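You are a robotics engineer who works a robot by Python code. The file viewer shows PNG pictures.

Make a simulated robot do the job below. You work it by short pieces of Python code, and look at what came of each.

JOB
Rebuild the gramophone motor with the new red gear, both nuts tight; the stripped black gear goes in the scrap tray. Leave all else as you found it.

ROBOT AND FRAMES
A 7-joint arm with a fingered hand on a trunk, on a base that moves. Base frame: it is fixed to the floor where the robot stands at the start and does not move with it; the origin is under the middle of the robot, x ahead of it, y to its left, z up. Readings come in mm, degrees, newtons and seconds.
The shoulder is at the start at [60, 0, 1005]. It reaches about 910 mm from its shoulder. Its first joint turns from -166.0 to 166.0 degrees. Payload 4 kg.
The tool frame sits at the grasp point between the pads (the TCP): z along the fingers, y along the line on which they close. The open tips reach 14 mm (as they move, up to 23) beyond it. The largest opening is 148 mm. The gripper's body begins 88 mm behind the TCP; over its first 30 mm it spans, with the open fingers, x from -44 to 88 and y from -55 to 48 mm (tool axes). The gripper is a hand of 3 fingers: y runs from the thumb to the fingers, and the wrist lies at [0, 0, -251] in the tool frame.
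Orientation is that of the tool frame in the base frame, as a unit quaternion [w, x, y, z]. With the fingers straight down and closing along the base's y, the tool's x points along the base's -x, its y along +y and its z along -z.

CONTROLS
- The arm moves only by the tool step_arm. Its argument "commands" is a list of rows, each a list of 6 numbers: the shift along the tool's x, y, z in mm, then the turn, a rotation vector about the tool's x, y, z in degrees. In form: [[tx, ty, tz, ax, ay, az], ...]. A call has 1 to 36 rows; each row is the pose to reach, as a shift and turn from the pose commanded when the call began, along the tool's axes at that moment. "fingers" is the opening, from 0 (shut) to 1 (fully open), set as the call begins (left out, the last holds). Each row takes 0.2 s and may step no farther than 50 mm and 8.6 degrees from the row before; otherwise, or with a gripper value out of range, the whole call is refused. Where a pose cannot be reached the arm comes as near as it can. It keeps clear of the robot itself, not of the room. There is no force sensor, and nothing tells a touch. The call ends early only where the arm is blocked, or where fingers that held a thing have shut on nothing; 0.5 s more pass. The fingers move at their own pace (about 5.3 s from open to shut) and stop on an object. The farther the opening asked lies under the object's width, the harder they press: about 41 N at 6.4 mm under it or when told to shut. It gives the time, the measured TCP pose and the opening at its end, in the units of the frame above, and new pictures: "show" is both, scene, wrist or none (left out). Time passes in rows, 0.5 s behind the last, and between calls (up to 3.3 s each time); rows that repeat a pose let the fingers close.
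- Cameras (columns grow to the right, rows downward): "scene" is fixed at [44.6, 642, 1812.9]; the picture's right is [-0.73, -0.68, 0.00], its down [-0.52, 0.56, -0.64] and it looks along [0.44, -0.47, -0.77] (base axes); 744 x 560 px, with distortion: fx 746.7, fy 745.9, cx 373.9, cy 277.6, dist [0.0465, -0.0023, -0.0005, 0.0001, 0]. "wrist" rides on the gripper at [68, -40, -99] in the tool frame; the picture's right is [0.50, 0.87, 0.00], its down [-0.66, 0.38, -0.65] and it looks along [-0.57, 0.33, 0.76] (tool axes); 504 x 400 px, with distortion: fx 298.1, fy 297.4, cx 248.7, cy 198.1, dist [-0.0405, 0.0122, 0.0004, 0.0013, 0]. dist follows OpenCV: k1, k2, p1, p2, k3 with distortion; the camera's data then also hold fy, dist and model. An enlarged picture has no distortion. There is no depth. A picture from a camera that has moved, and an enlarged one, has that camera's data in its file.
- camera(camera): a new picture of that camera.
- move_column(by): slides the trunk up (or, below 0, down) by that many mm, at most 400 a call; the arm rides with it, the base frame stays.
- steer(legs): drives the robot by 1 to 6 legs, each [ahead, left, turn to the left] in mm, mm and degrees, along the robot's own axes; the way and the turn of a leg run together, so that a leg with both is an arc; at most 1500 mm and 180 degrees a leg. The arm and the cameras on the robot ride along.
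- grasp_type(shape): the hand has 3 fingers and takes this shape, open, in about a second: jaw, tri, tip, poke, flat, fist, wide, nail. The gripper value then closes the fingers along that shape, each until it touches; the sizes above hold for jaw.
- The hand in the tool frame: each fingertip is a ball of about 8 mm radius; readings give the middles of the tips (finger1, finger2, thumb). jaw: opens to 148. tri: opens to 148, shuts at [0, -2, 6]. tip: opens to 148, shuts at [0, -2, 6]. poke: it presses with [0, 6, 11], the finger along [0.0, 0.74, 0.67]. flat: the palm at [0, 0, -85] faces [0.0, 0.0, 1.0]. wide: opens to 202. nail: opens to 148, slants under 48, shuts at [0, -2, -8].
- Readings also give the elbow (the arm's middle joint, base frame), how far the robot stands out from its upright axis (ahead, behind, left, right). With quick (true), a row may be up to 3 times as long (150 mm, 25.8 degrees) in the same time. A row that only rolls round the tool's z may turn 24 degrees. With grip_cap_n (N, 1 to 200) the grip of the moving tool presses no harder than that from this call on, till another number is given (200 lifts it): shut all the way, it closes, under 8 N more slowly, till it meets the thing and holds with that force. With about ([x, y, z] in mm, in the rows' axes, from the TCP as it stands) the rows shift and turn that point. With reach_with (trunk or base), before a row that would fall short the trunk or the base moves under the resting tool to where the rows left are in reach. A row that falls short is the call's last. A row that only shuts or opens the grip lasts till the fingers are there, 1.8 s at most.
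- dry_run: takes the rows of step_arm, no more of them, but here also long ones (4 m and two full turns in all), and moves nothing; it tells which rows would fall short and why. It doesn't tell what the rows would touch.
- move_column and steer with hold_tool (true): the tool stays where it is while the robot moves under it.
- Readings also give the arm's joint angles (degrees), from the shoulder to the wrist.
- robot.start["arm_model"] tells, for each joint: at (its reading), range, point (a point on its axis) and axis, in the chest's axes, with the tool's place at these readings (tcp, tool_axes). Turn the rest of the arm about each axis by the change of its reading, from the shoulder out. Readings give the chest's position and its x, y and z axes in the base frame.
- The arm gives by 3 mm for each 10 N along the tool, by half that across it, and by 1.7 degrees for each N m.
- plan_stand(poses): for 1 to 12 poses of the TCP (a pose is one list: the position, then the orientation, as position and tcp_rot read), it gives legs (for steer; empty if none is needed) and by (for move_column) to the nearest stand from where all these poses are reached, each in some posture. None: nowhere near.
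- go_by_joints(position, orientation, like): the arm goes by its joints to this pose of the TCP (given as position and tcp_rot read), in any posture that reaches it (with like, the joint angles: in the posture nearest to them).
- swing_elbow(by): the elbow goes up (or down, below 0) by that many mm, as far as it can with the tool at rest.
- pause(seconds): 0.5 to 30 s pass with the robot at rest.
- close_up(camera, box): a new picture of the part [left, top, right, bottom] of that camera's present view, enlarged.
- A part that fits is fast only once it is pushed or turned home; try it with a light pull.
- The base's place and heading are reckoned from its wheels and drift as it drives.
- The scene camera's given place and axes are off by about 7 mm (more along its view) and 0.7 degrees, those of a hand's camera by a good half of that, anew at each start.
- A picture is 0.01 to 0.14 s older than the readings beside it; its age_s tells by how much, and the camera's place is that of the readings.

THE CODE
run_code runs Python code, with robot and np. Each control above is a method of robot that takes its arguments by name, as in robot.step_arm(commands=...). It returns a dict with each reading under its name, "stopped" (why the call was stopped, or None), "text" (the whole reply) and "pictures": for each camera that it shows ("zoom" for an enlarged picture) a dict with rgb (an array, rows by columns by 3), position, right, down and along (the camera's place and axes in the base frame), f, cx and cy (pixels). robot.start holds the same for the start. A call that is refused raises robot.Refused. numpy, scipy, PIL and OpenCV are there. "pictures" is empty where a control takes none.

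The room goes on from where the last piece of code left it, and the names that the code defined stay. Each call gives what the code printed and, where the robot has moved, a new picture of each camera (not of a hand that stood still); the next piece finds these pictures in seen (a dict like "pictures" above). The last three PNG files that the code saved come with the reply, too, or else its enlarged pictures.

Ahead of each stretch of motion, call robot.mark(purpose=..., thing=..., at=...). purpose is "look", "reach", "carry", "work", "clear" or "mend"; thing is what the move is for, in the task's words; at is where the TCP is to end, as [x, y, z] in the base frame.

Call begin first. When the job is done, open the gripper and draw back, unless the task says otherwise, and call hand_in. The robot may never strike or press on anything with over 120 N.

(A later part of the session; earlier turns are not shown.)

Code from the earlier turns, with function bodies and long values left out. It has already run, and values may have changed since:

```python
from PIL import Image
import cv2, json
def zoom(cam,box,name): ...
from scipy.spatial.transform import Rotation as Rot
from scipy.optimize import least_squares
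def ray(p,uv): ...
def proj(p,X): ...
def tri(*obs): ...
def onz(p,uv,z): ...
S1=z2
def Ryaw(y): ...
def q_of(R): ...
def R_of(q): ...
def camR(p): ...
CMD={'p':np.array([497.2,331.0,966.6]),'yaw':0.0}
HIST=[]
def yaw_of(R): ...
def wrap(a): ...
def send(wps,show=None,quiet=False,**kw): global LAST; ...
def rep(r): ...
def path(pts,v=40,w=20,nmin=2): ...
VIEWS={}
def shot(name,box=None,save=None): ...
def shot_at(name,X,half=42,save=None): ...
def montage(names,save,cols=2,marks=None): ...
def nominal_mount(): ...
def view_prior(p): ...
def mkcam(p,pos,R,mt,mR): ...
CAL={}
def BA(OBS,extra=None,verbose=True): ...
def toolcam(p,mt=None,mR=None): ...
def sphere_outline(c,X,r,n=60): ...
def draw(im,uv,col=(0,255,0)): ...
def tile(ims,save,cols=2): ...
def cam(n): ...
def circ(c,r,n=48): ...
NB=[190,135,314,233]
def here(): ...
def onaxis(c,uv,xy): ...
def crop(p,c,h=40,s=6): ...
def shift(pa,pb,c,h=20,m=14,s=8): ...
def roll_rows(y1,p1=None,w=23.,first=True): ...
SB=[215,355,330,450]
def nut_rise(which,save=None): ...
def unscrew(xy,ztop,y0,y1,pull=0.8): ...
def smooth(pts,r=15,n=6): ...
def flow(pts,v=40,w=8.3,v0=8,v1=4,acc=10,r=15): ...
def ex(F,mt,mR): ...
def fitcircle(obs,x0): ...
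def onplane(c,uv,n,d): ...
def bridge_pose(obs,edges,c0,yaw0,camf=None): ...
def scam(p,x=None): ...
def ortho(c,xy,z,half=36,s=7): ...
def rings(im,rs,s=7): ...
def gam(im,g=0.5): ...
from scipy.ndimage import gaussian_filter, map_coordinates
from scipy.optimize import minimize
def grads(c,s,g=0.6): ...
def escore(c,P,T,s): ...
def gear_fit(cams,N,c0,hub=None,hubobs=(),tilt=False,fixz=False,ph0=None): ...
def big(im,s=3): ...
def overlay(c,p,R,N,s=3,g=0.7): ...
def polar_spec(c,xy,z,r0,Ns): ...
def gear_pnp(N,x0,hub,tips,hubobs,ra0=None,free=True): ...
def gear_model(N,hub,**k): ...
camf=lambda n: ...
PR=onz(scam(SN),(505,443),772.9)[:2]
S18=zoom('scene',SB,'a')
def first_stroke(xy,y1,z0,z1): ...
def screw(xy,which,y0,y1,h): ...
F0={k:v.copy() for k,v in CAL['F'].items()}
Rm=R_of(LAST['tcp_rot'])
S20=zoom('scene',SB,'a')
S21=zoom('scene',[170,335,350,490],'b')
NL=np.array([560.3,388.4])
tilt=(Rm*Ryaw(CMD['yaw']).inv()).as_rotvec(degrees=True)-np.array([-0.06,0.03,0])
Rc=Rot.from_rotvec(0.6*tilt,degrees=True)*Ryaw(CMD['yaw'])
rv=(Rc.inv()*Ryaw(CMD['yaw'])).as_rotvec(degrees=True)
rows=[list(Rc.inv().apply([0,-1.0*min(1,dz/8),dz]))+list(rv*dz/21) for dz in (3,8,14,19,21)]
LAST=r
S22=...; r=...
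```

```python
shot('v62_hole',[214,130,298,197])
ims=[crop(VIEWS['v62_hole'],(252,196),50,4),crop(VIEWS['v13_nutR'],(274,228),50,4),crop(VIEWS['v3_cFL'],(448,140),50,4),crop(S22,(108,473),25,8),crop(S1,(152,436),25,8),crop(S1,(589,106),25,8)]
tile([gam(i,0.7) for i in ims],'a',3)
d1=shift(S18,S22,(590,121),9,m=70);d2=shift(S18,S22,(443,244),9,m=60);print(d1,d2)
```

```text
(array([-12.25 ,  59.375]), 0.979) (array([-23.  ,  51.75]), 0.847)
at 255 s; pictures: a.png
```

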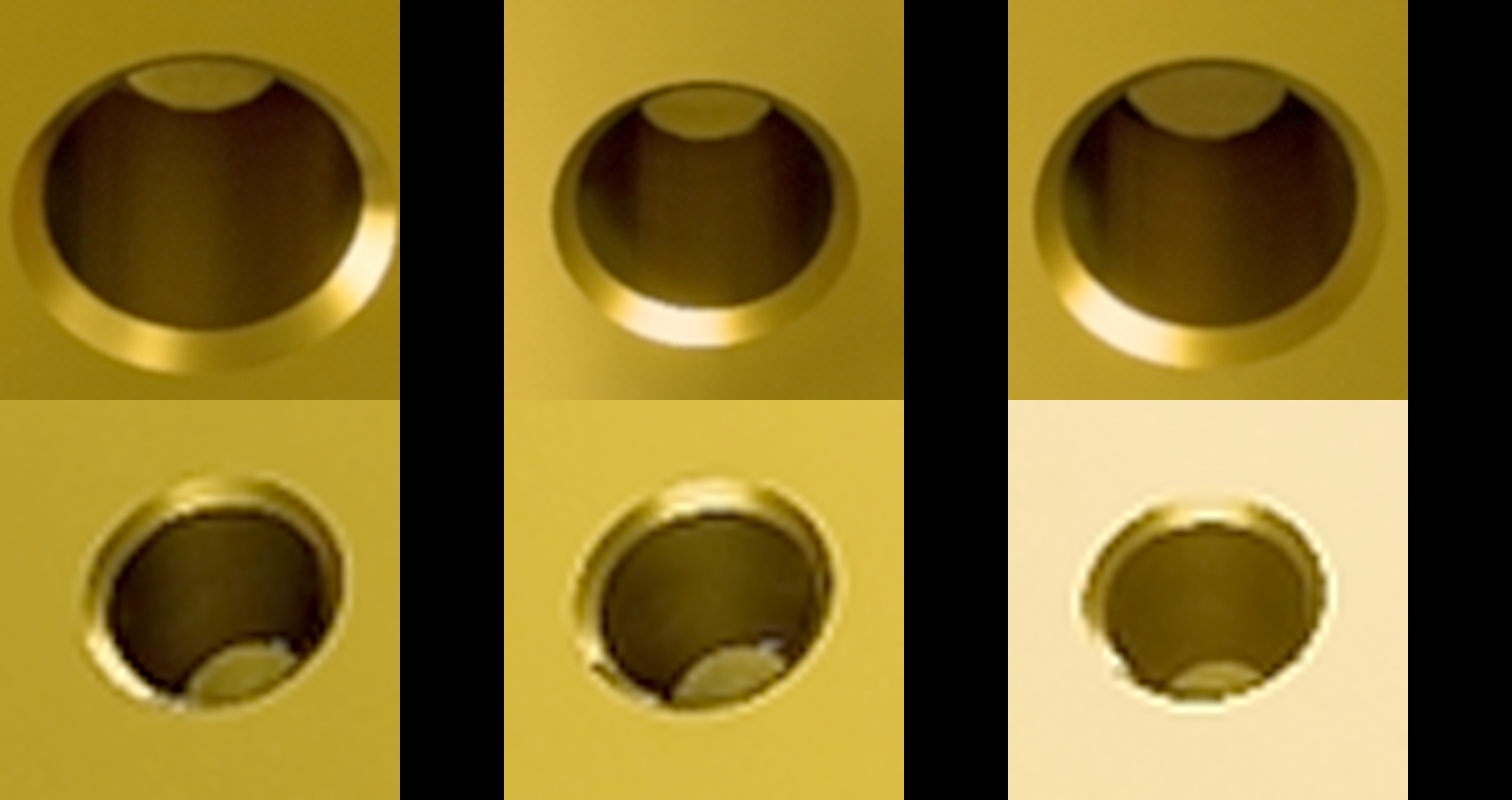

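```python
def vedge(p,u,v,w=3):
    I=gam(p['rgb'],0.7).astype(float)[...,:2].mean(2);vs=np.arange(v-w,v+w,0.05)
    pr=np.mean([map_coordinates(I,[vs,np.full_like(vs,u+du)],order=3) for du in (-2,-1,0,1,2)],0);g=np.abs(gaussian_filter(np.gradient(pr),6));return vs[np.argmax(g)]
def stud_depth(c,u,vtop,vbot,vstud,z=827.6):
    a,b,s=[vedge(c,u,v,2) for v in (vtop,vbot,vstud)]
    A,B=onz(c,(u,a),z),onz(c,(u,b),z);C=(A+B)/2;d=(B-A)/np.linalg.norm(B-A)
    S=onaxis(c,(u,s),C[:2]+1.9*d[:2]);return round(z-S[2],3),round(np.linalg.norm(B-A),2)
cv_=lambda c,q:c-50+(q+0.5)/4-0.5
print('now',stud_depth(cam('v62_hole'),cv_(252,204),cv_(196,52),cv_(196,375),cv_(196,110)))
print('orig R',stud_depth(cam('v13_nutR'),cv_(274,202),cv_(228,80),cv_(228,348),cv_(228,139)))
print('orig L',stud_depth(cam('v3_cFL'),cv_(448,202),cv_(140,57),cv_(140,369),cv_(140,138)))
F0['parkR']=np.array([535.0,461.3,772.9])
def motor(x,k):
    X=F0[k].copy()
    if k=='parkR': return X
    X[:2]=Rot.from_euler('z',x[2],degrees=True).apply(X-F0['studL'])[:2]+F0['studL'][:2]+x[:2];return X
def relocate(sob,wob,x0,rise={}):
    v=wob[0][0];a,b,c,R=view_prior(VIEWS[v])
    def f(x):
        res=[(proj(scam(p),motor(x,k)+[0,0,rise.get(k,0)])-np.array(uv))/(2 if k[0]=='c' else 0.5) for p,k,uv in sob]
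        for n,k,uv in wob: res.append(proj(mkcam(VIEWS[n],a+x[3:6],Rot.from_rotvec(x[6:9],degrees=True)*R,CAL['mt'],CAL['mR']),motor(x,k)+[0,0,rise.get(k,0)])-np.array(uv))
        return np.r_[np.concatenate(res),x[3:6]/3,x[6:9]/0.08]
    s=least_squares(f,np.r_[x0,np.zeros(6)]);print('motor',s.x[:3],'hand - cmd',s.x[3:6],s.x[6:],'res',np.round(s.fun[:-6],1));return s.x
sob=[(S22,'studR',proj(scam(S18),F0['studR'])+d1[0]),(S22,'pinR',proj(scam(S18),F0['pinR'])+d2[0]),(S22,'nutL',proj(scam(S18),F0['nutL'])+shift(S1,S22,(152,436),m=50)[0]),(S21,'cFR',(667,279)),(S21,'cBR',(459,42)),(S21,'cBL',(77,283)),(S21,'cFL',(274,552))]
MX=relocate(sob,[('v62_hole','nutL',(cv_(252,205),cv_(196,213))),('v62_pinR','pinR',(298.7,227)),('v62_pinL','pinL',(289.3,226.3)),('v62_park','parkR',(256.5,226))],[0,14,-4.5])
for k in ['studL','studR']: print(k,motor(MX,k))
```

```text
now (np.float64(6.864), np.float64(8.08))
orig R (np.float64(6.771), np.float64(7.95))
orig L (np.float64(6.73), np.float64(7.94))
motor [-0.254 13.595 -4.333] hand - cmd [ 0.644 -1.848 -1.556] [0.008 0.011 0.004] res [ 0.  -0.1  0.3  0.  -0.2  0.9 -0.6 -0.8 -0.7  0.1  0.4 -1.5  0.1 -1.4 -0.5  0.2 -0.2  0.1  0.7 -0.2  0.1 -0.1]
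studL [560.109 388.086 820.657]
studR [540.761 249.619 820.665]
at 255 s; pictures: none, as the robot has not moved
```

```python
CMD['p']=CMD['p']+[0.65,-1.7,-1.6]
NL=motor(MX,'studL')[:2];NR=motor(MX,'studR')[:2]
robot.mark(purpose='mend',thing='left nut',at=[*NL,828])
r=send(flow([(*NL,828,-25)],v=10))
shot('v63_nut',NB)
r=send([here()],fingers=0.0,grip_cap_n=18)
shot('v64_nut',NB)
def unwrap(c,ctr,R=None):
    a=np.radians(np.arange(0,360,0.25));rows=[]
    prof=[(r_,0) for r_ in np.arange(11.5,12.6,0.05)]+[(r_,-0.5) for r_ in np.arange(12.6,14.2,0.04)]
    for r_,dz in prof:
        uv=proj(c,np.c_[ctr[0]+r_*np.cos(a),ctr[1]+r_*np.sin(a),np.full(len(a),ctr[2]+dz)]).astype(np.float32)
        rows.append(cv2.remap(c['rgb'],uv[None,:,0],uv[None,:,1],cv2.INTER_CUBIC)[0])
    return np.array(rows)
def nut_centre(c,x0):
    a=np.linspace(0,2*np.pi,120,endpoint=False);U=np.c_[np.cos(a),np.sin(a),0*a];T=np.c_[-np.sin(a),np.cos(a),0*a]
    f=lambda x,s:-escore(c,np.r_[U*4,U*12.55,U*3.3-[0,0,0.6]]+[x[0],x[1],x0[2]],np.r_[T,T,T],s)
    g=[np.array(x0[:2])+[i,j] for i in np.arange(-2,2.1,0.25) for j in np.arange(-2,2.1,0.25)];x=min(g,key=lambda x:f(x,1))
    x=minimize(f,x,args=(1,),method='Nelder-Mead',options=dict(initial_simplex=np.vstack([x,x+0.1*np.eye(2)]),xatol=0.005)).x
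    return np.r_[x,x0[2]]
ims=[]
for n in ['v62_hole','v63_nut','v64_nut']:
    c=cam(n);ct=nut_centre(c,[*NL,827.7] if n[:3]!='v62' else [NL[0]-0.65,NL[1]+1.7,829.3]);print(n,ct);ims.append(unwrap(c,ct))
Image.fromarray(np.vstack(ims)).save('a.png');montage(['v63_nut','v64_nut'],'b')
```

```text
t 256.3 cmd [560.109 388.086 828.   ] -25.0 err [ 0.8  0.  -0.3] rot [-0.47 -0.01  0.65] gap 39.0 tips [[22.8, 14.1, 5.7], [-23.1, 13.2, 6.0], [0.0, -26.4, 5.6]] q [-18.3, 27.0, 17.7, 110.8, -12.0, 44.2, -22.8] chest z 1004.0
t 258.0 cmd [560.109 388.086 828.   ] -25.0 err [ 0.7 -0.2 -0.5] rot [-0.58  0.01  0.76] gap 22.3 tips [[14.4, 9.6, 5.5], [-15.1, 9.4, 6.2], [0.3, -18.1, 5.3]] q [-18.4, 27.0, 17.6, 110.8, -12.0, 44.3, -22.7] chest z 1003.9
v62_hole [559.065 388.878 829.3  ]
v63_nut [559.407 387.606 827.7  ]
v64_nut [559.58  387.825 827.7  ]
at 258 s; pictures: scene, wrist, a.png, b.png
```

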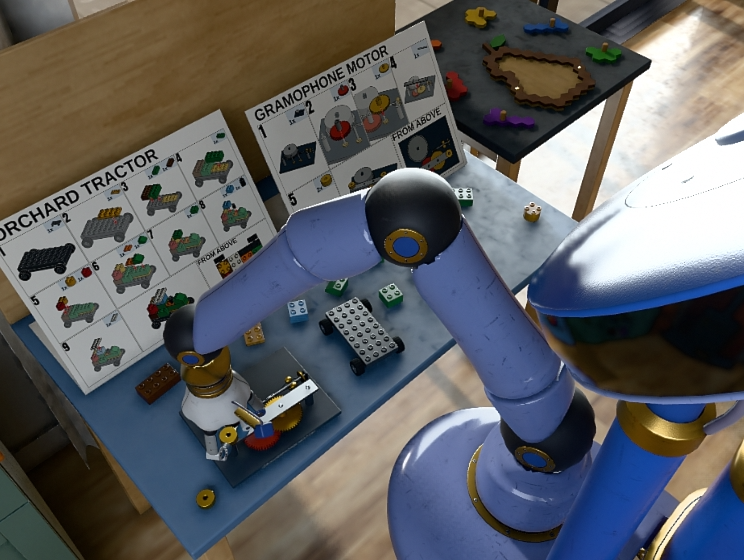

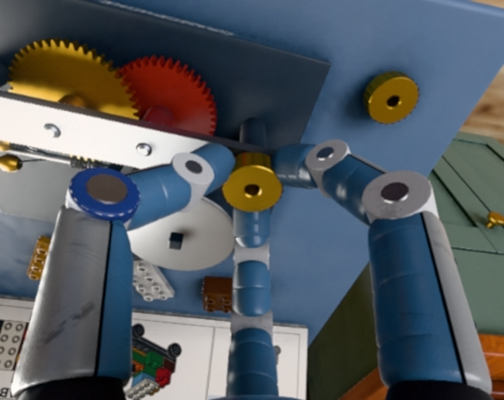

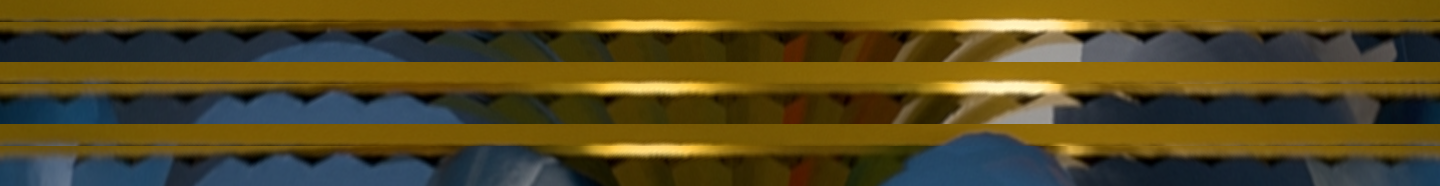

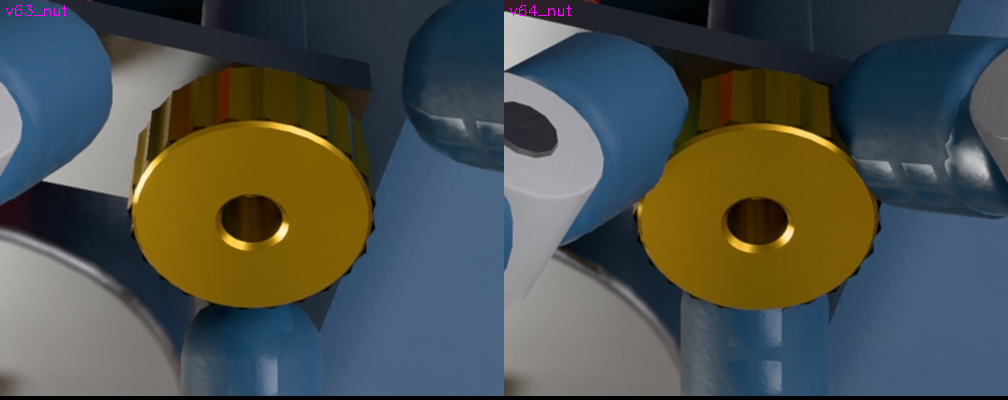

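```python
def knurl(n,xy,z=827.7):
    c=cam(n);ct=nut_centre(c,[*xy,z]);U=unwrap(c,ct).astype(float).sum(2)
    s=np.log(U[22+10:22+16].mean(0)+15);s=np.clip(s-gaussian_filter(s,30,mode='wrap'),-0.6,0.6);a=np.radians(np.arange(0,360,0.25));Z=np.mean(-s*np.exp(24j*a))
    return np.degrees(np.angle(Z))/24%15,abs(Z)
def twist(r):
    t=np.array(r['fingertips']);return wrap(np.degrees(np.arctan2(t[:,1],t[:,0]))-np.array([30,150,-90])),np.hypot(t[:,0],t[:,1]),t[:,2]
print([knurl(n,NL) for n in ['v63_nut','v64_nut']],'orig',knurl('v4_nutL',F0['nutL'][:2]),knurl('g1_nut',F0['nutL'][:2]),knurl('v5_nut',F0['nutL'][:2],828))
TC=[100]
def tighten(xy,nmax,step=10,z=827.7,lim=14):
    TC[0]+=1;n='t%d_nut'%TC[0];shot(n,NB);ph=knurl(n,xy,z)[0];tot=0;names=[n]
    for i in range(nmax):
        y=CMD['yaw'];r=send([(*CMD['p'],y-step/2),(*CMD['p'],y-step)],quiet=True)
        TC[0]+=1;n='t%d_nut'%TC[0];shot(n,NB);names.append(n);p2,amp=knurl(n,xy,z);d=(ph-p2+2.5)%15-2.5;ph=p2;tot+=d
        tw,rad,tz=twist(r);print('yaw',round(CMD['yaw'],1),'nut turned',round(d,1),'total',round(tot,1),'amp',round(amp,2),'twist',np.round(tw),'r',np.round(rad,1),'z',tz,'gap',r['finger_gap'],'yaw err',round(wrap(yaw_of(R_of(r['tcp_rot']))-CMD['yaw']),2))
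        if r['stopped'] or abs(tw.mean())>lim or np.abs(tw).max()>lim+8 or np.ptp(tw)>20 or tz.min()<2 or d<0.25*step: break
    montage(names[-6:],'b',3)
robot.mark(purpose='work',thing='tighten the left nut',at=[*NL,828])
tighten(NL,8)
S23=zoom('scene',SB,'a');print(shift(S22,S23,(577,181),12),shift(S22,S23,(108,473)))
```

```text
[(np.float64(1.3505746072079121), np.float64(0.16266970693827804)), (np.float64(3.156068027295919), np.float64(0.13383784962323805))] orig (np.float64(14.992120096922262), np.float64(0.15511886590288063)) (np.float64(1.2655985309576367), np.float64(0.06558060538474929)) (np.float64(11.09323754326231), np.float64(0.01906920492747183))
yaw -35.0 nut turned 6.1 total 6.1 amp 0.13 twist [-4. -3.  1.] r [18.2 16.3 18.1] z [4.1 4.9 5.3] gap 22.1 yaw err 0.34
yaw -45.0 nut turned 11.1 total 17.2 amp 0.11 twist [ 1. -1.  1.] r [18.7 17.5 18.1] z [4.6 4.9 5.3] gap 22.1 yaw err 0.69
yaw -55.0 nut turned 11.8 total 29.0 amp 0.1 twist [-0.  2.  1.] r [17.2 17.  18.1] z [4.8 4.7 5.3] gap 22.1 yaw err 0.59
yaw -65.0 nut turned 10.4 total 39.4 amp 0.11 twist [-0.  3.  1.] r [17.2 16.2 18.1] z [4.8 6.2 5.3] gap 22.1 yaw err 0.32
yaw -75.0 nut turned 6.3 total 45.7 amp 0.11 twist [-2. -6.  1.] r [17.4 17.8 18.1] z [5.5 6.  5.3] gap 22.1 yaw err 0.94
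yaw -85.0 nut turned 5.8 total 51.5 amp 0.11 twist [ -3. -14.   1.] r [17.8 17.2 18.1] z [4.9 6.  5.3] gap 21.4 yaw err 0.68
yaw -95.0 nut turned -1.1 total 50.4 amp 0.11 twist [  6. -14.  -2.] r [16.2 18.2 18.6] z [4.7 5.6 5.1] gap 21.0 yaw err 0.7
(array([0., 0.]), 0.998) (array([0.125, 0.5  ]), 0.825)
at 264 s; pictures: scene, wrist, b.png, a.png
```

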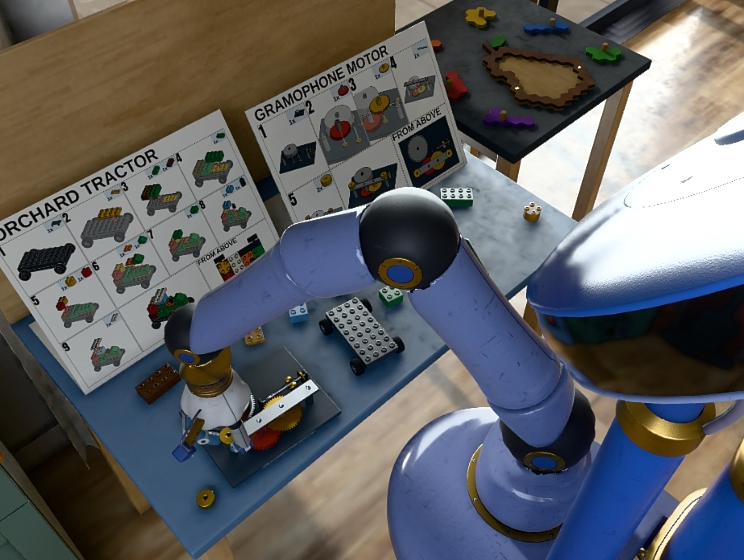

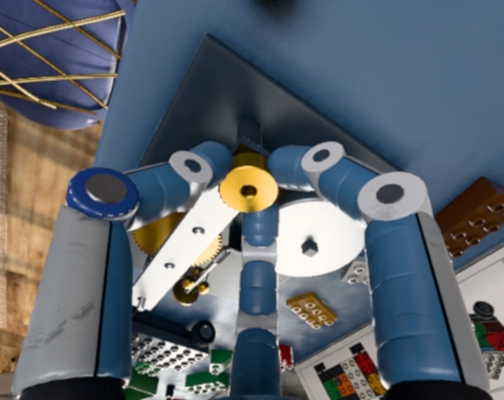

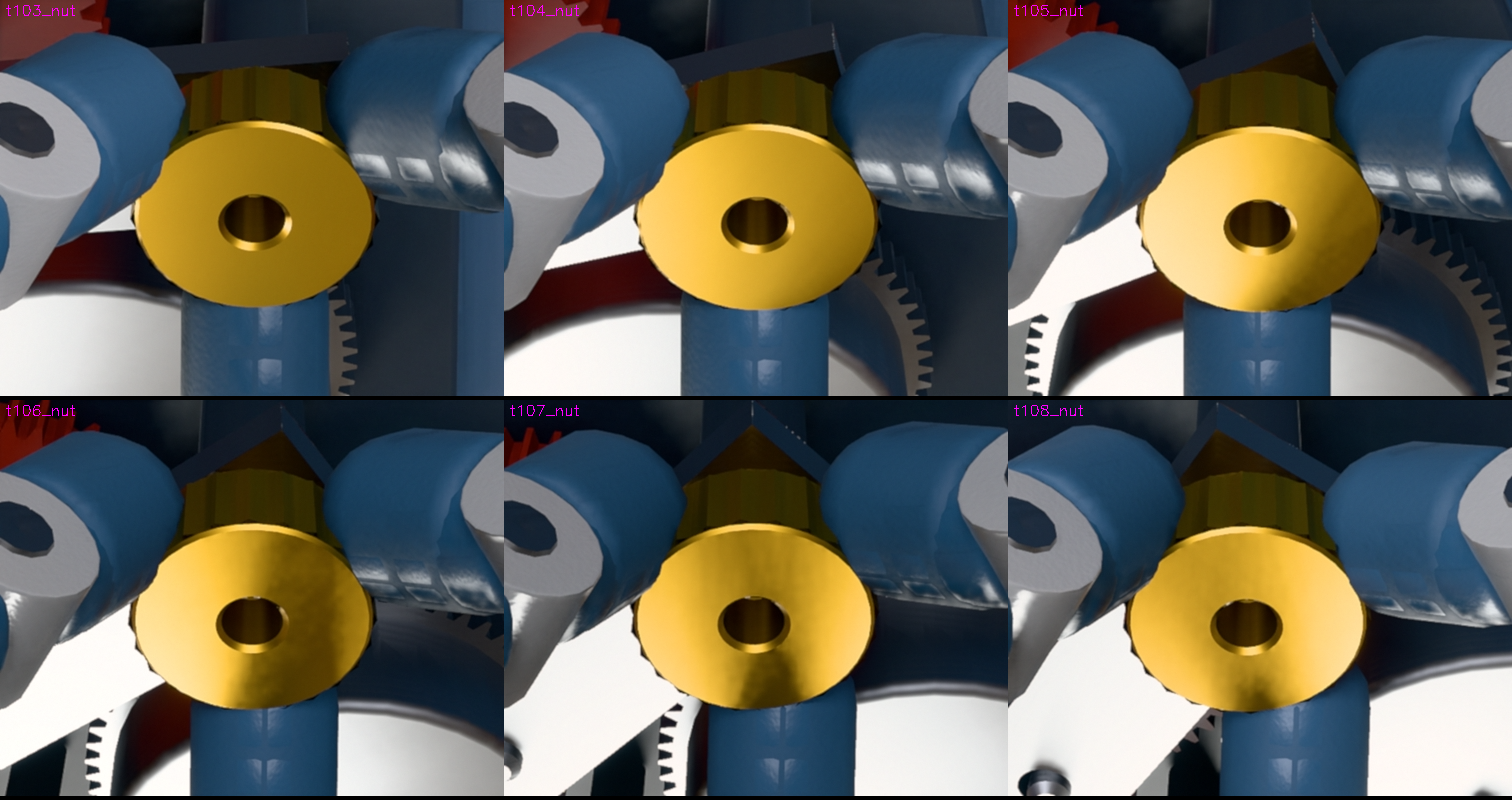

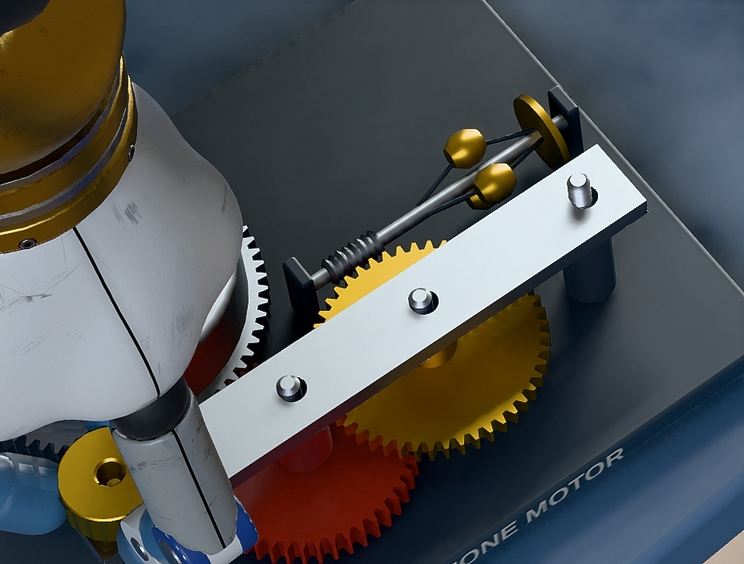

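```python
print(np.array([(R_of(h['tcp_rot'])*Ryaw(h['cmd'][1]).inv()).as_rotvec(degrees=True) for h in HIST[-10:]]).mean(0),np.array([np.array(h['position'])-h['cmd'][0] for h in HIST[-9:]]).mean(0))
robot.mark(purpose='mend',thing='left nut',at=[*NL,831.2])
Rc=Ryaw(CMD['yaw']);rv=Rc.inv().apply([0.25,0,0])
r=robot.step_arm(commands=[[0,0,0,0,0,0],[0,0,-3.2,float(rv[0]),float(rv[1]),0]],fingers=0.235);CMD['p']=CMD['p']+[0,0,3.2];CMD['yaw']+=0.45;LAST=r;rep(r)
shot('v65_nut',NB);S24=zoom('scene',SB,'a')
r=send([here()],fingers=0.0)
shot('v66_nut',NB);montage(['v65_nut','v66_nut'],'b')
print([knurl(n,NL) for n in ['t108_nut','v65_nut','v66_nut']])
```

```text
[-0.418 -0.043  0.585] [ 0.891  0.003 -0.411]
t 265.2 cmd [560.109 388.086 831.2  ] -94.5 err [-0.6 -0.1  1.2] rot [-0.08  0.08 -0.07] gap 34.5 tips [[21.3, 12.9, 6.7], [-22.1, 13.0, 5.8], [0.2, -23.9, 5.6]] q [-30.9, 25.5, 1.8, 111.0, -1.1, 43.7, 38.0] chest z 1003.9
t 267.3 cmd [560.109 388.086 831.2  ] -94.5 err [-0.5  0.1  0.8] rot [-0.16  0.17 -0.07] gap 21.7 tips [[15.2, 9.3, 5.1], [-15.1, 9.0, 6.5], [-0.4, -16.6, 5.3]] q [-30.9, 25.5, 1.8, 111.0, -1.1, 43.7, 38.1] chest z 1003.8
[(np.float64(12.73655740713605), np.float64(0.1105148989893242)), (np.float64(11.739665959702096), np.float64(0.11326164260430747)), (np.float64(11.918433628811053), np.float64(0.0818695314485187))]
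at 267 s; pictures: scene, wrist, a.png, b.png
```

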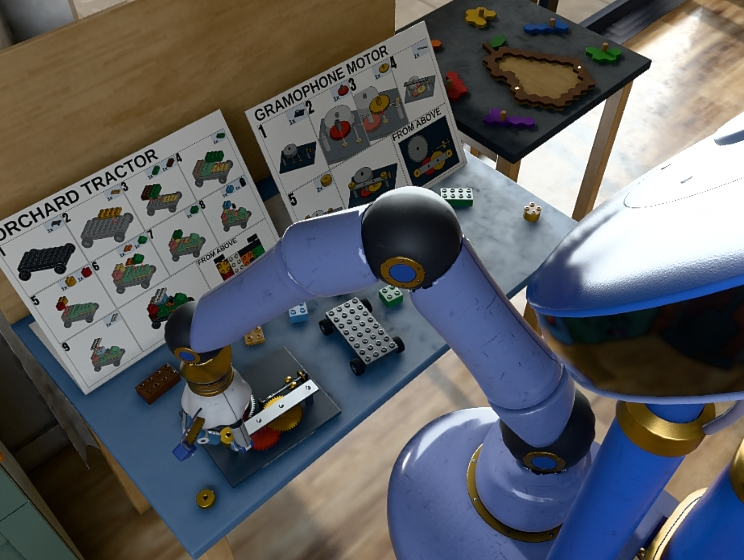

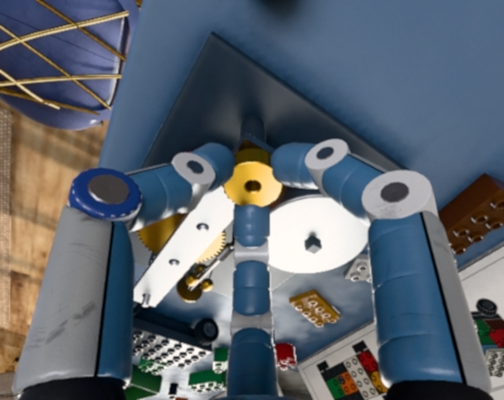

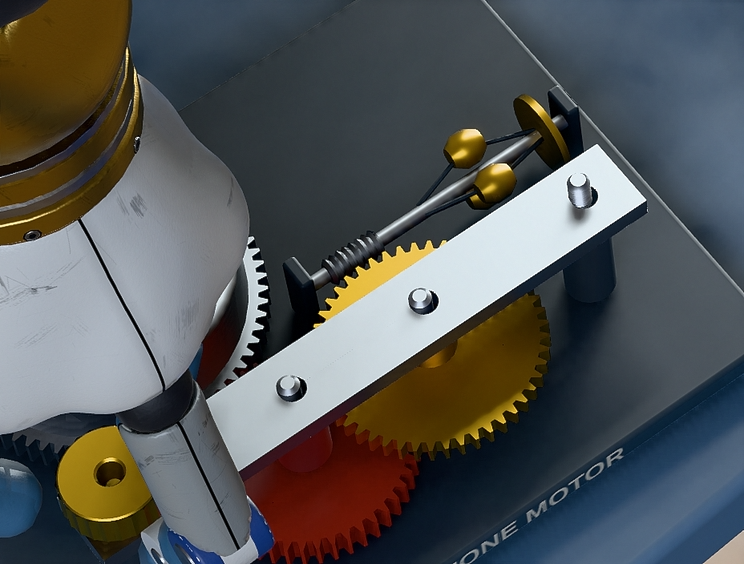

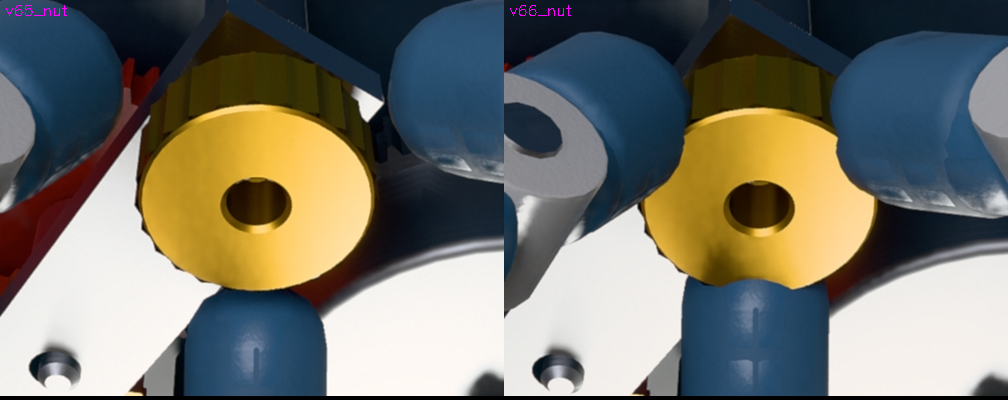

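```python
robot.mark(purpose='work',thing='tighten the left nut',at=[*NL,831.2])
tighten(NL,8)
S25=zoom('scene',SB,'a');print(shift(S22,S25,(577,181),12),shift(S22,S25,(108,473)))
```

```text
yaw -104.5 nut turned 4.8 total 4.8 amp 0.07 twist [-4. -2. -1.] r [17.7 16.8 16.6] z [4.9 4.9 5.3] gap 21.7 yaw err -0.08
yaw -114.5 nut turned 9.6 total 14.4 amp 0.09 twist [-4. -2. -1.] r [17.7 16.8 16.6] z [4.9 4.9 5.3] gap 21.6 yaw err 0.05
yaw -124.5 nut turned 9.2 total 23.6 amp 0.06 twist [-4. -2. -1.] r [17.7 16.8 16.6] z [4.9 4.9 5.3] gap 21.6 yaw err 0.24
yaw -134.6 nut turned 7.0 total 30.6 amp 0.07 twist [-4. -2. -1.] r [17.7 16.8 16.6] z [4.9 4.9 5.3] gap 21.6 yaw err 0.45
yaw -144.6 nut turned 6.5 total 37.1 amp 0.05 twist [-4. -7. -1.] r [17.7 16.2 16.6] z [4.9 4.8 5.3] gap 21.6 yaw err 0.77
yaw -154.6 nut turned 5.6 total 42.7 amp 0.11 twist [-8. -7. -1.] r [18.1 16.2 16.6] z [5.6 4.8 5.3] gap 21.0 yaw err 0.32
yaw -164.6 nut turned 0.6 total 43.2 amp 0.12 twist [-11.  -5.  -1.] r [16.3 18.5 16.6] z [4.9 5.7 5.3] gap 21.0 yaw err 0.53
(array([0., 0.]), 0.998) (array([0.   , 0.625]), 0.968)
at 273 s; pictures: scene, wrist, b.png, a.png
```

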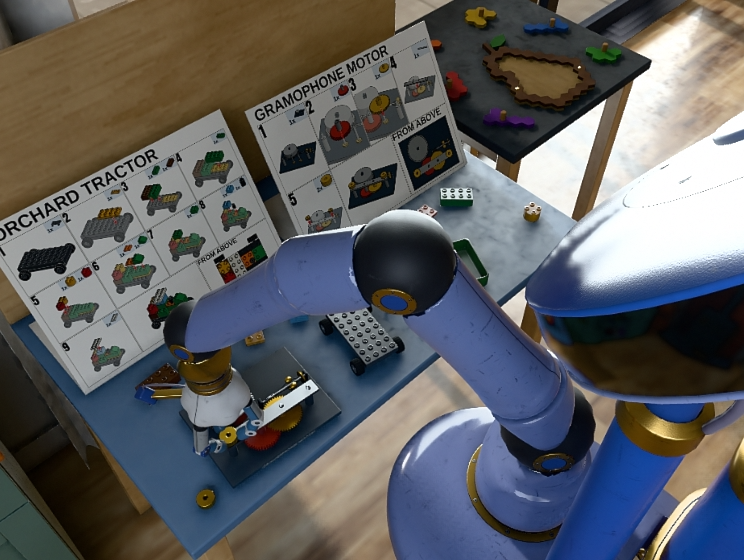

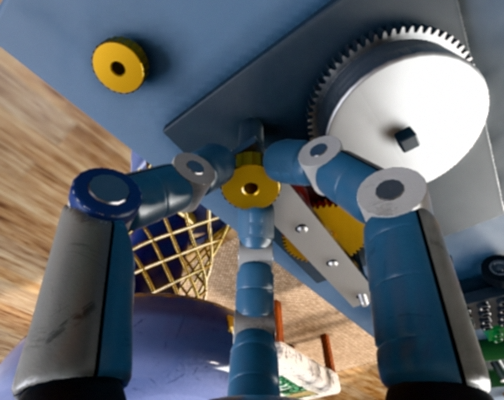

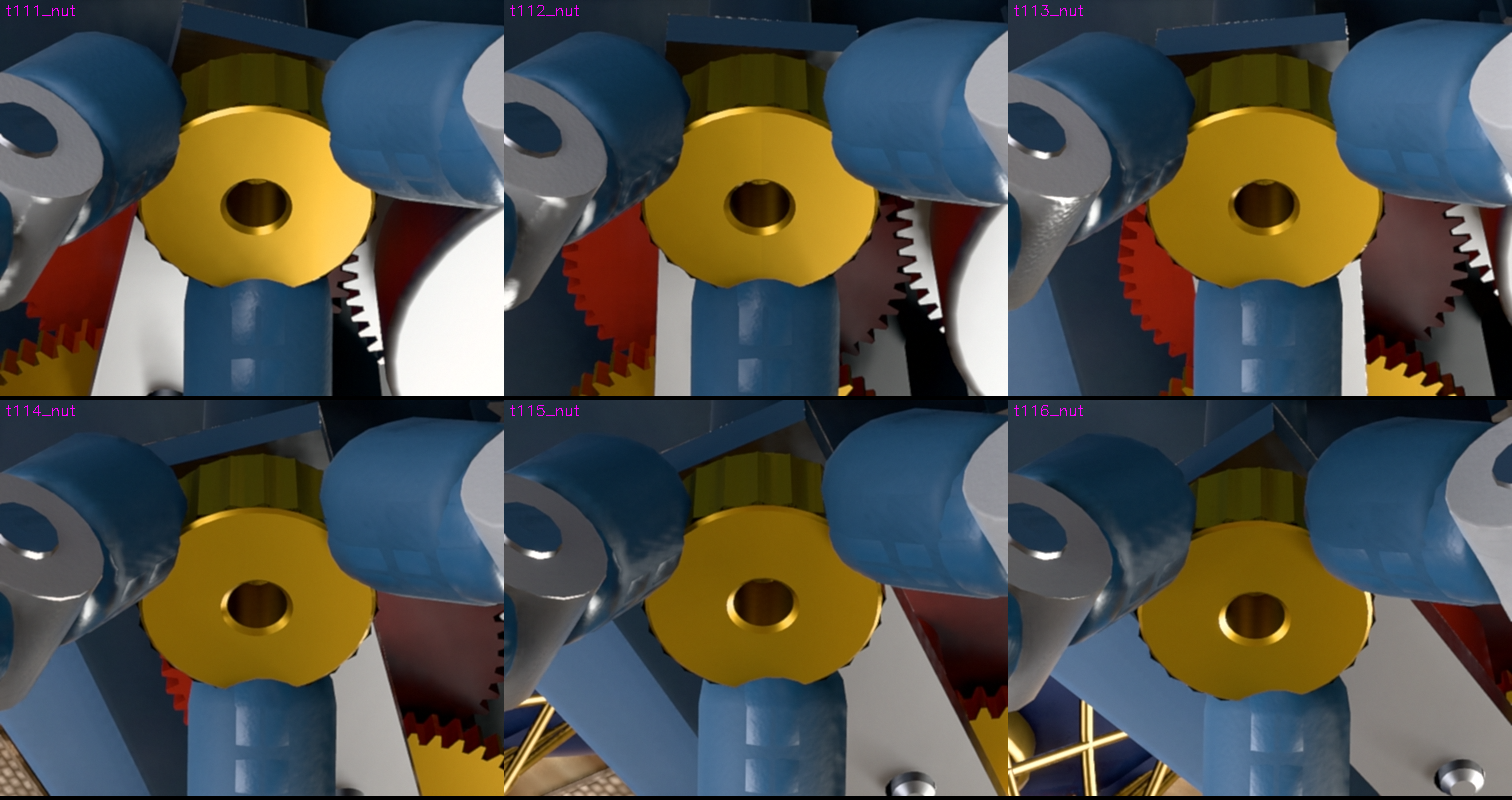

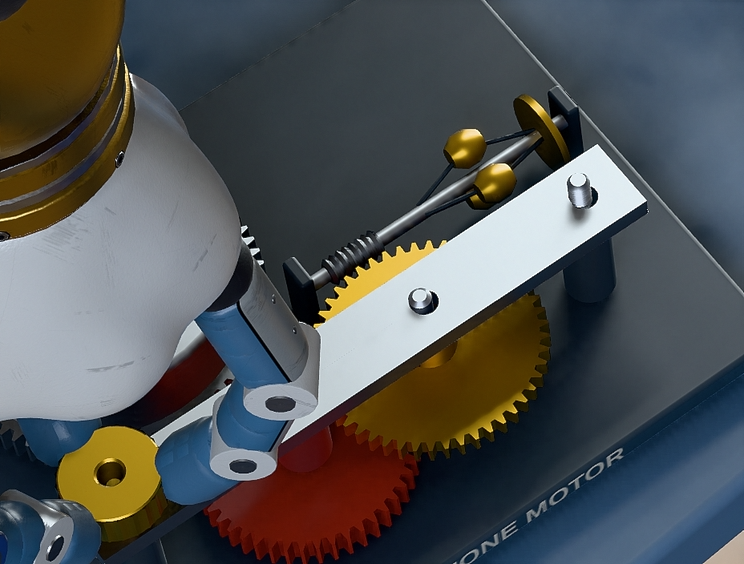

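```python
print('engage phase',knurl('v55_nut',F0['nutL'][:2],831.7),'orig',knurl('v3_nutL',F0['nutL'][:2]),knurl('v2_nutL',F0['nutL'][:2]),'v57',knurl('v57_nut',F0['nutL'][:2],828.1))
r=send([here()],fingers=0.225)
shot('v67_nut',NB);shot('v67_hole',[210,152,294,219]);print('now',knurl('v67_nut',NL),knurl('v67_hole',NL))
r=send([here()],fingers=0.0,grip_cap_n=32)
tighten(NL,3,step=7)
S26=zoom('scene',SB,'a');print(shift(S22,S26,(577,181),12),shift(S22,S26,(108,473)))
tile([gam(i,0.7) for i in [crop(VIEWS['v67_hole'],(258,204),50,4),crop(S26,(108,473),25,8),crop(S1,(152,436),25,8)]],'c',3)
```

```text
engage phase (np.float64(5.936991434949969), np.float64(0.14376104170929688)) orig (np.float64(14.975432081281934), np.float64(0.14803748822071283)) (np.float64(14.84214751930407), np.float64(0.12140443122552509)) v57 (np.float64(2.0841217234679945), np.float64(0.15719999691922684))
t 274.2 cmd [560.109 388.086 831.2  ] -164.6 err [0.6 0.5 2.1] rot [0.07 0.36 0.06] gap 33.5 tips [[20.9, 11.7, 5.7], [-21.0, 12.6, 5.3], [0.0, -25.7, 6.1]] q [-43.7, 26.1, -13.9, 110.9, 9.0, 44.3, 99.3] chest z 1003.9
now (np.float64(14.495485581029577), np.float64(0.19243596518480868)) (np.float64(14.544899584905703), np.float64(0.25459255031697114))
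t 275.4 cmd [560.109 388.086 831.2  ] -164.6 err [0.2 0.8 0.1] rot [ 0.07  0.36 -0.05] gap 20.7 tips [[15.3, 9.6, 5.6], [-15.1, 8.7, 4.5], [-0.2, -16.4, 4.6]] q [-43.7, 26.2, -13.9, 110.9, 9.0, 44.2, 99.3] chest z 1003.8
yaw -171.6 nut turned 0.5 total 0.5 amp 0.13 twist [-5. -5. -1.] r [18.2 16.6 16.4] z [4.8 5.1 4.6] gap 21.2 yaw err 0.27
(array([0., 0.]), 0.998) (array([0.   , 0.625]), 0.967)
at 276 s; pictures: scene, wrist, b.png, a.png, c.png
```

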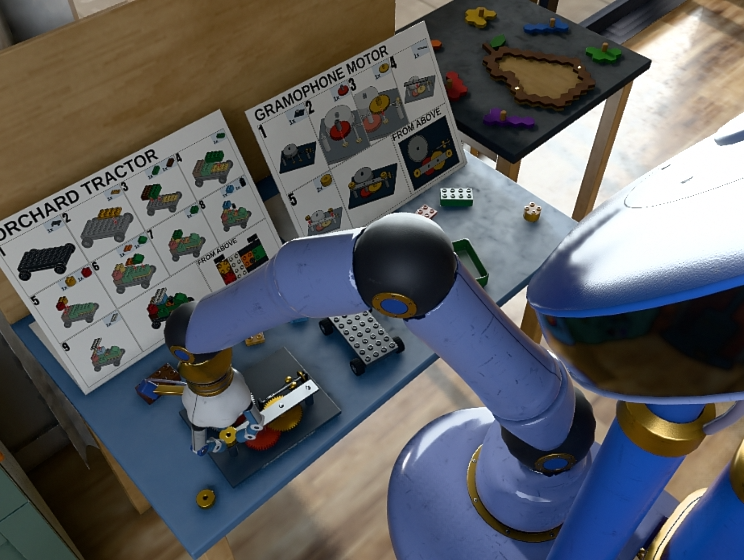

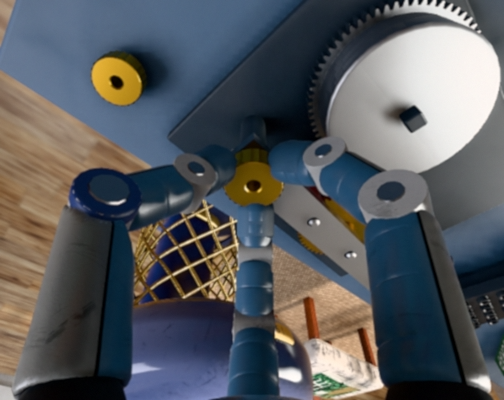

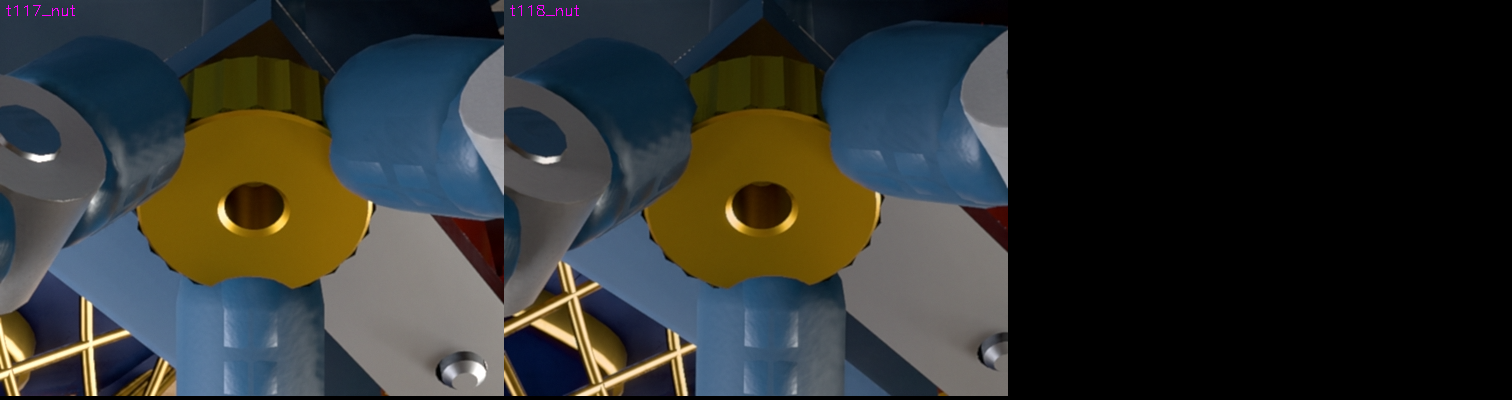

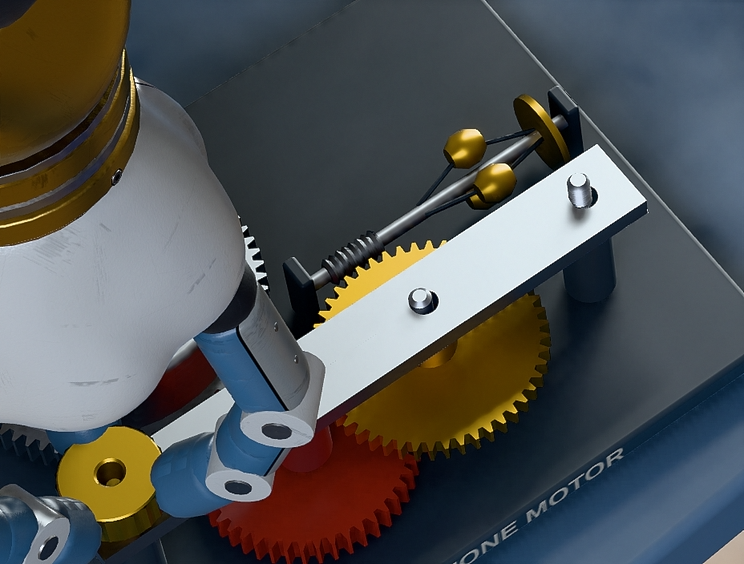

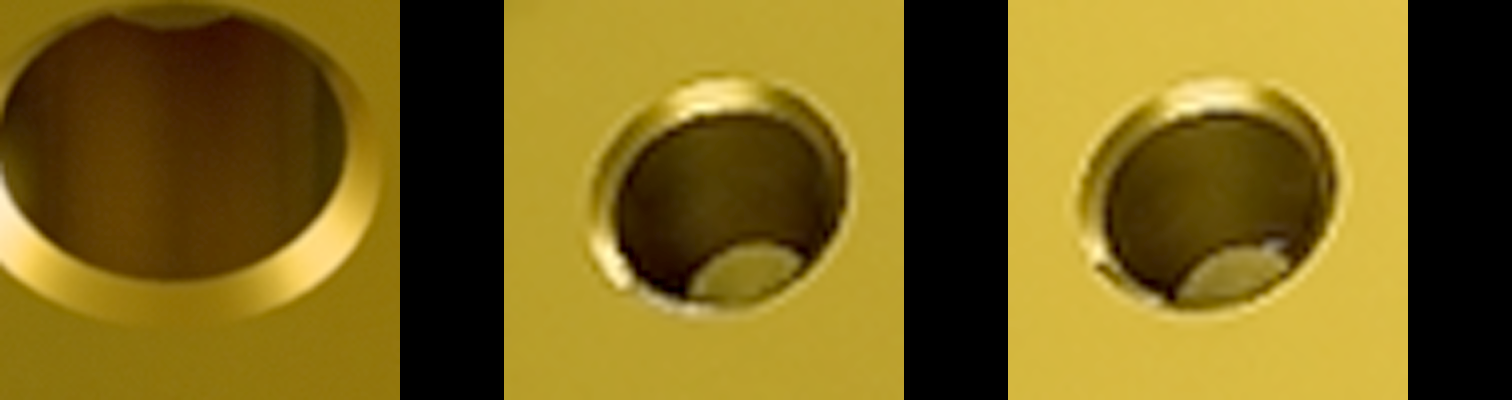

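```python
print('now',stud_depth(cam('v67_hole'),cv_(258,174),cv_(204,2),cv_(204,328),cv_(204,30)))
tighten(NL,1,step=7)
tw,rad,tz=twist(LAST)
if np.ptp(tw)<12 and abs(tw.mean())<10: tighten(NL,1,step=6)
S27=zoom('scene',SB,'a');print(shift(S22,S27,(577,181),12),shift(S22,S27,(108,473)))
```

```text
now (np.float64(6.657), np.float64(7.76))
yaw -178.6 nut turned 0.0 total 0.0 amp 0.07 twist [-11. -13.  -1.] r [17.6 16.1 16.4] z [4.8 5.2 4.6] gap 20.9 yaw err 0.27
(array([0., 0.]), 0.998) (array([0.   , 0.625]), 0.959)
at 277 s; pictures: scene, wrist, b.png, a.png
```

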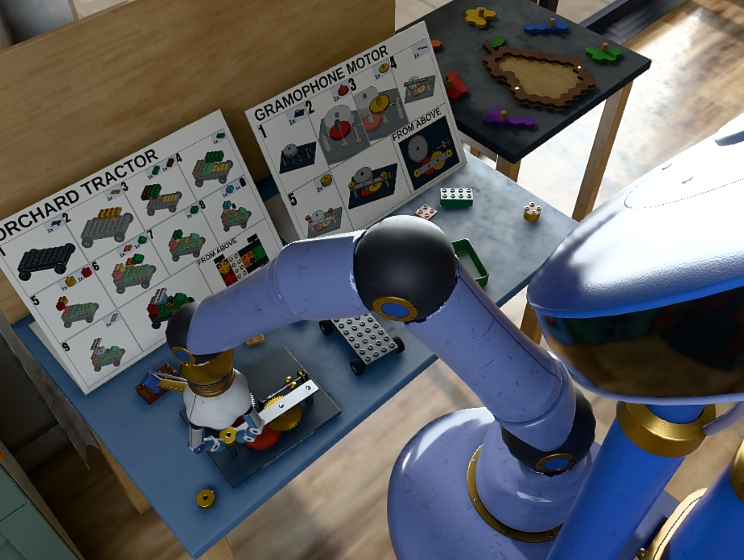

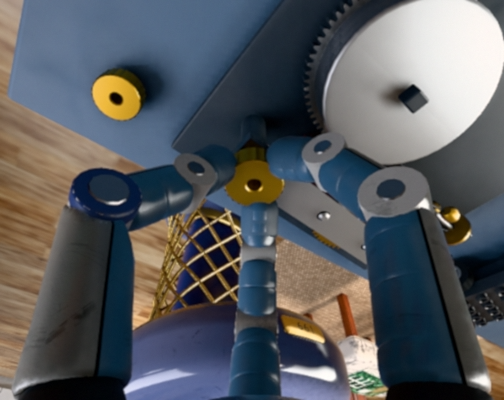

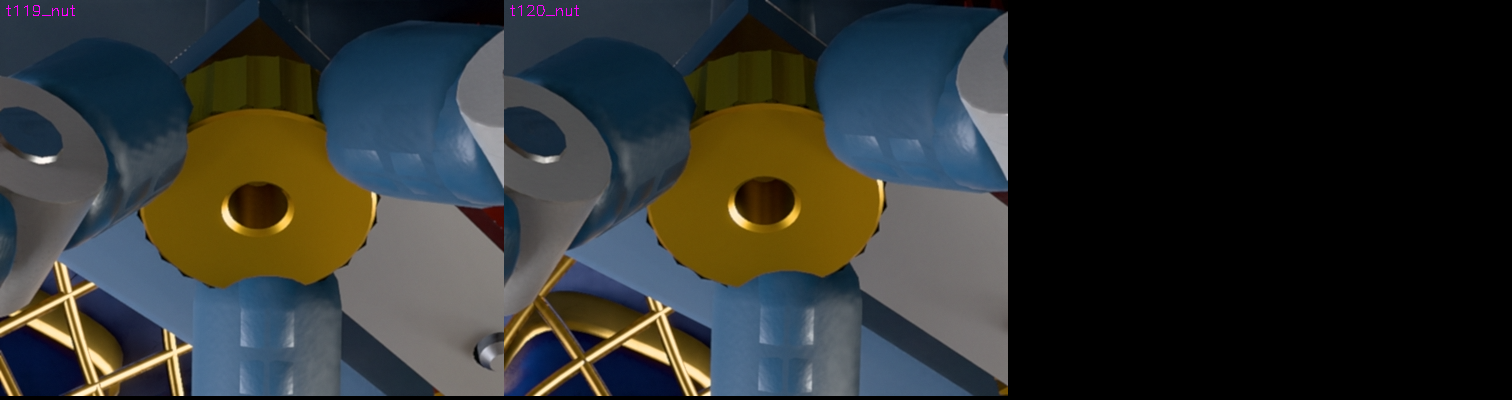

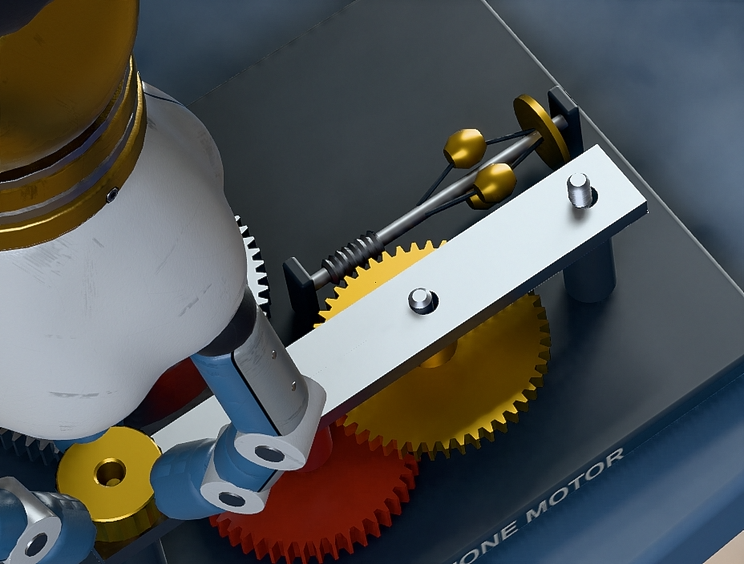

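```python
robot.mark(purpose='clear',thing='left nut',at=[*NL,858])
r=send([here()],fingers=0.27)
shot('v68_nut',NB);print(knurl('v68_nut',NL))
PR=np.array([535.0,461.3])
robot.mark(purpose='reach',thing='right nut',at=[*PR,775.4])
y=CMD['yaw'];rows=flow([(*NL,860,y+20),(*PR,856,40),(*PR,815,80),(*PR,775.4,80)],v=34,w=19,v1=4,acc=9,r=14);print(len(rows))
r=send(rows,quick=True)
shot('v69');shot('v69_nut',NB,save='b');print(onaxis(toolcam(VIEWS['v69_nut']),(256,215),(0,0)),nut_centre(cam('v69_nut'),[*PR,772.9]))
S28=zoom('scene',[205,360,330,460],'a')
```

```text
t 278.4 cmd [560.109 388.086 831.2  ] -178.6 err [1.8 0.8 1.6] rot [0.11 0.12 0.15] gap 40.0 tips [[24.6, 13.4, 6.1], [-23.9, 14.4, 6.3], [0.8, -27.9, 6.2]] q [-46.4, 26.3, -17.1, 111.0, 11.0, 44.1, 111.6] chest z 1003.9
(np.float64(14.331892433528495), np.float64(0.1733838522724655))
19
t 282.5 cmd [535.  461.3 775.4] 80.0 err [-0.5  2.8  0.8] rot [-0.24  0.1   0.02] gap 39.4 tips [[24.6, 13.4, 6.1], [-23.9, 14.4, 6.3], [0.8, -27.9, 6.2]] q [-15.4, 40.3, 34.8, 106.7, -32.6, 43.5, -101.8] chest z 1003.9
[0.076 0.128 2.702] [535.087 460.689 772.9  ]
at 282 s; pictures: scene, wrist, b.png, a.png
```

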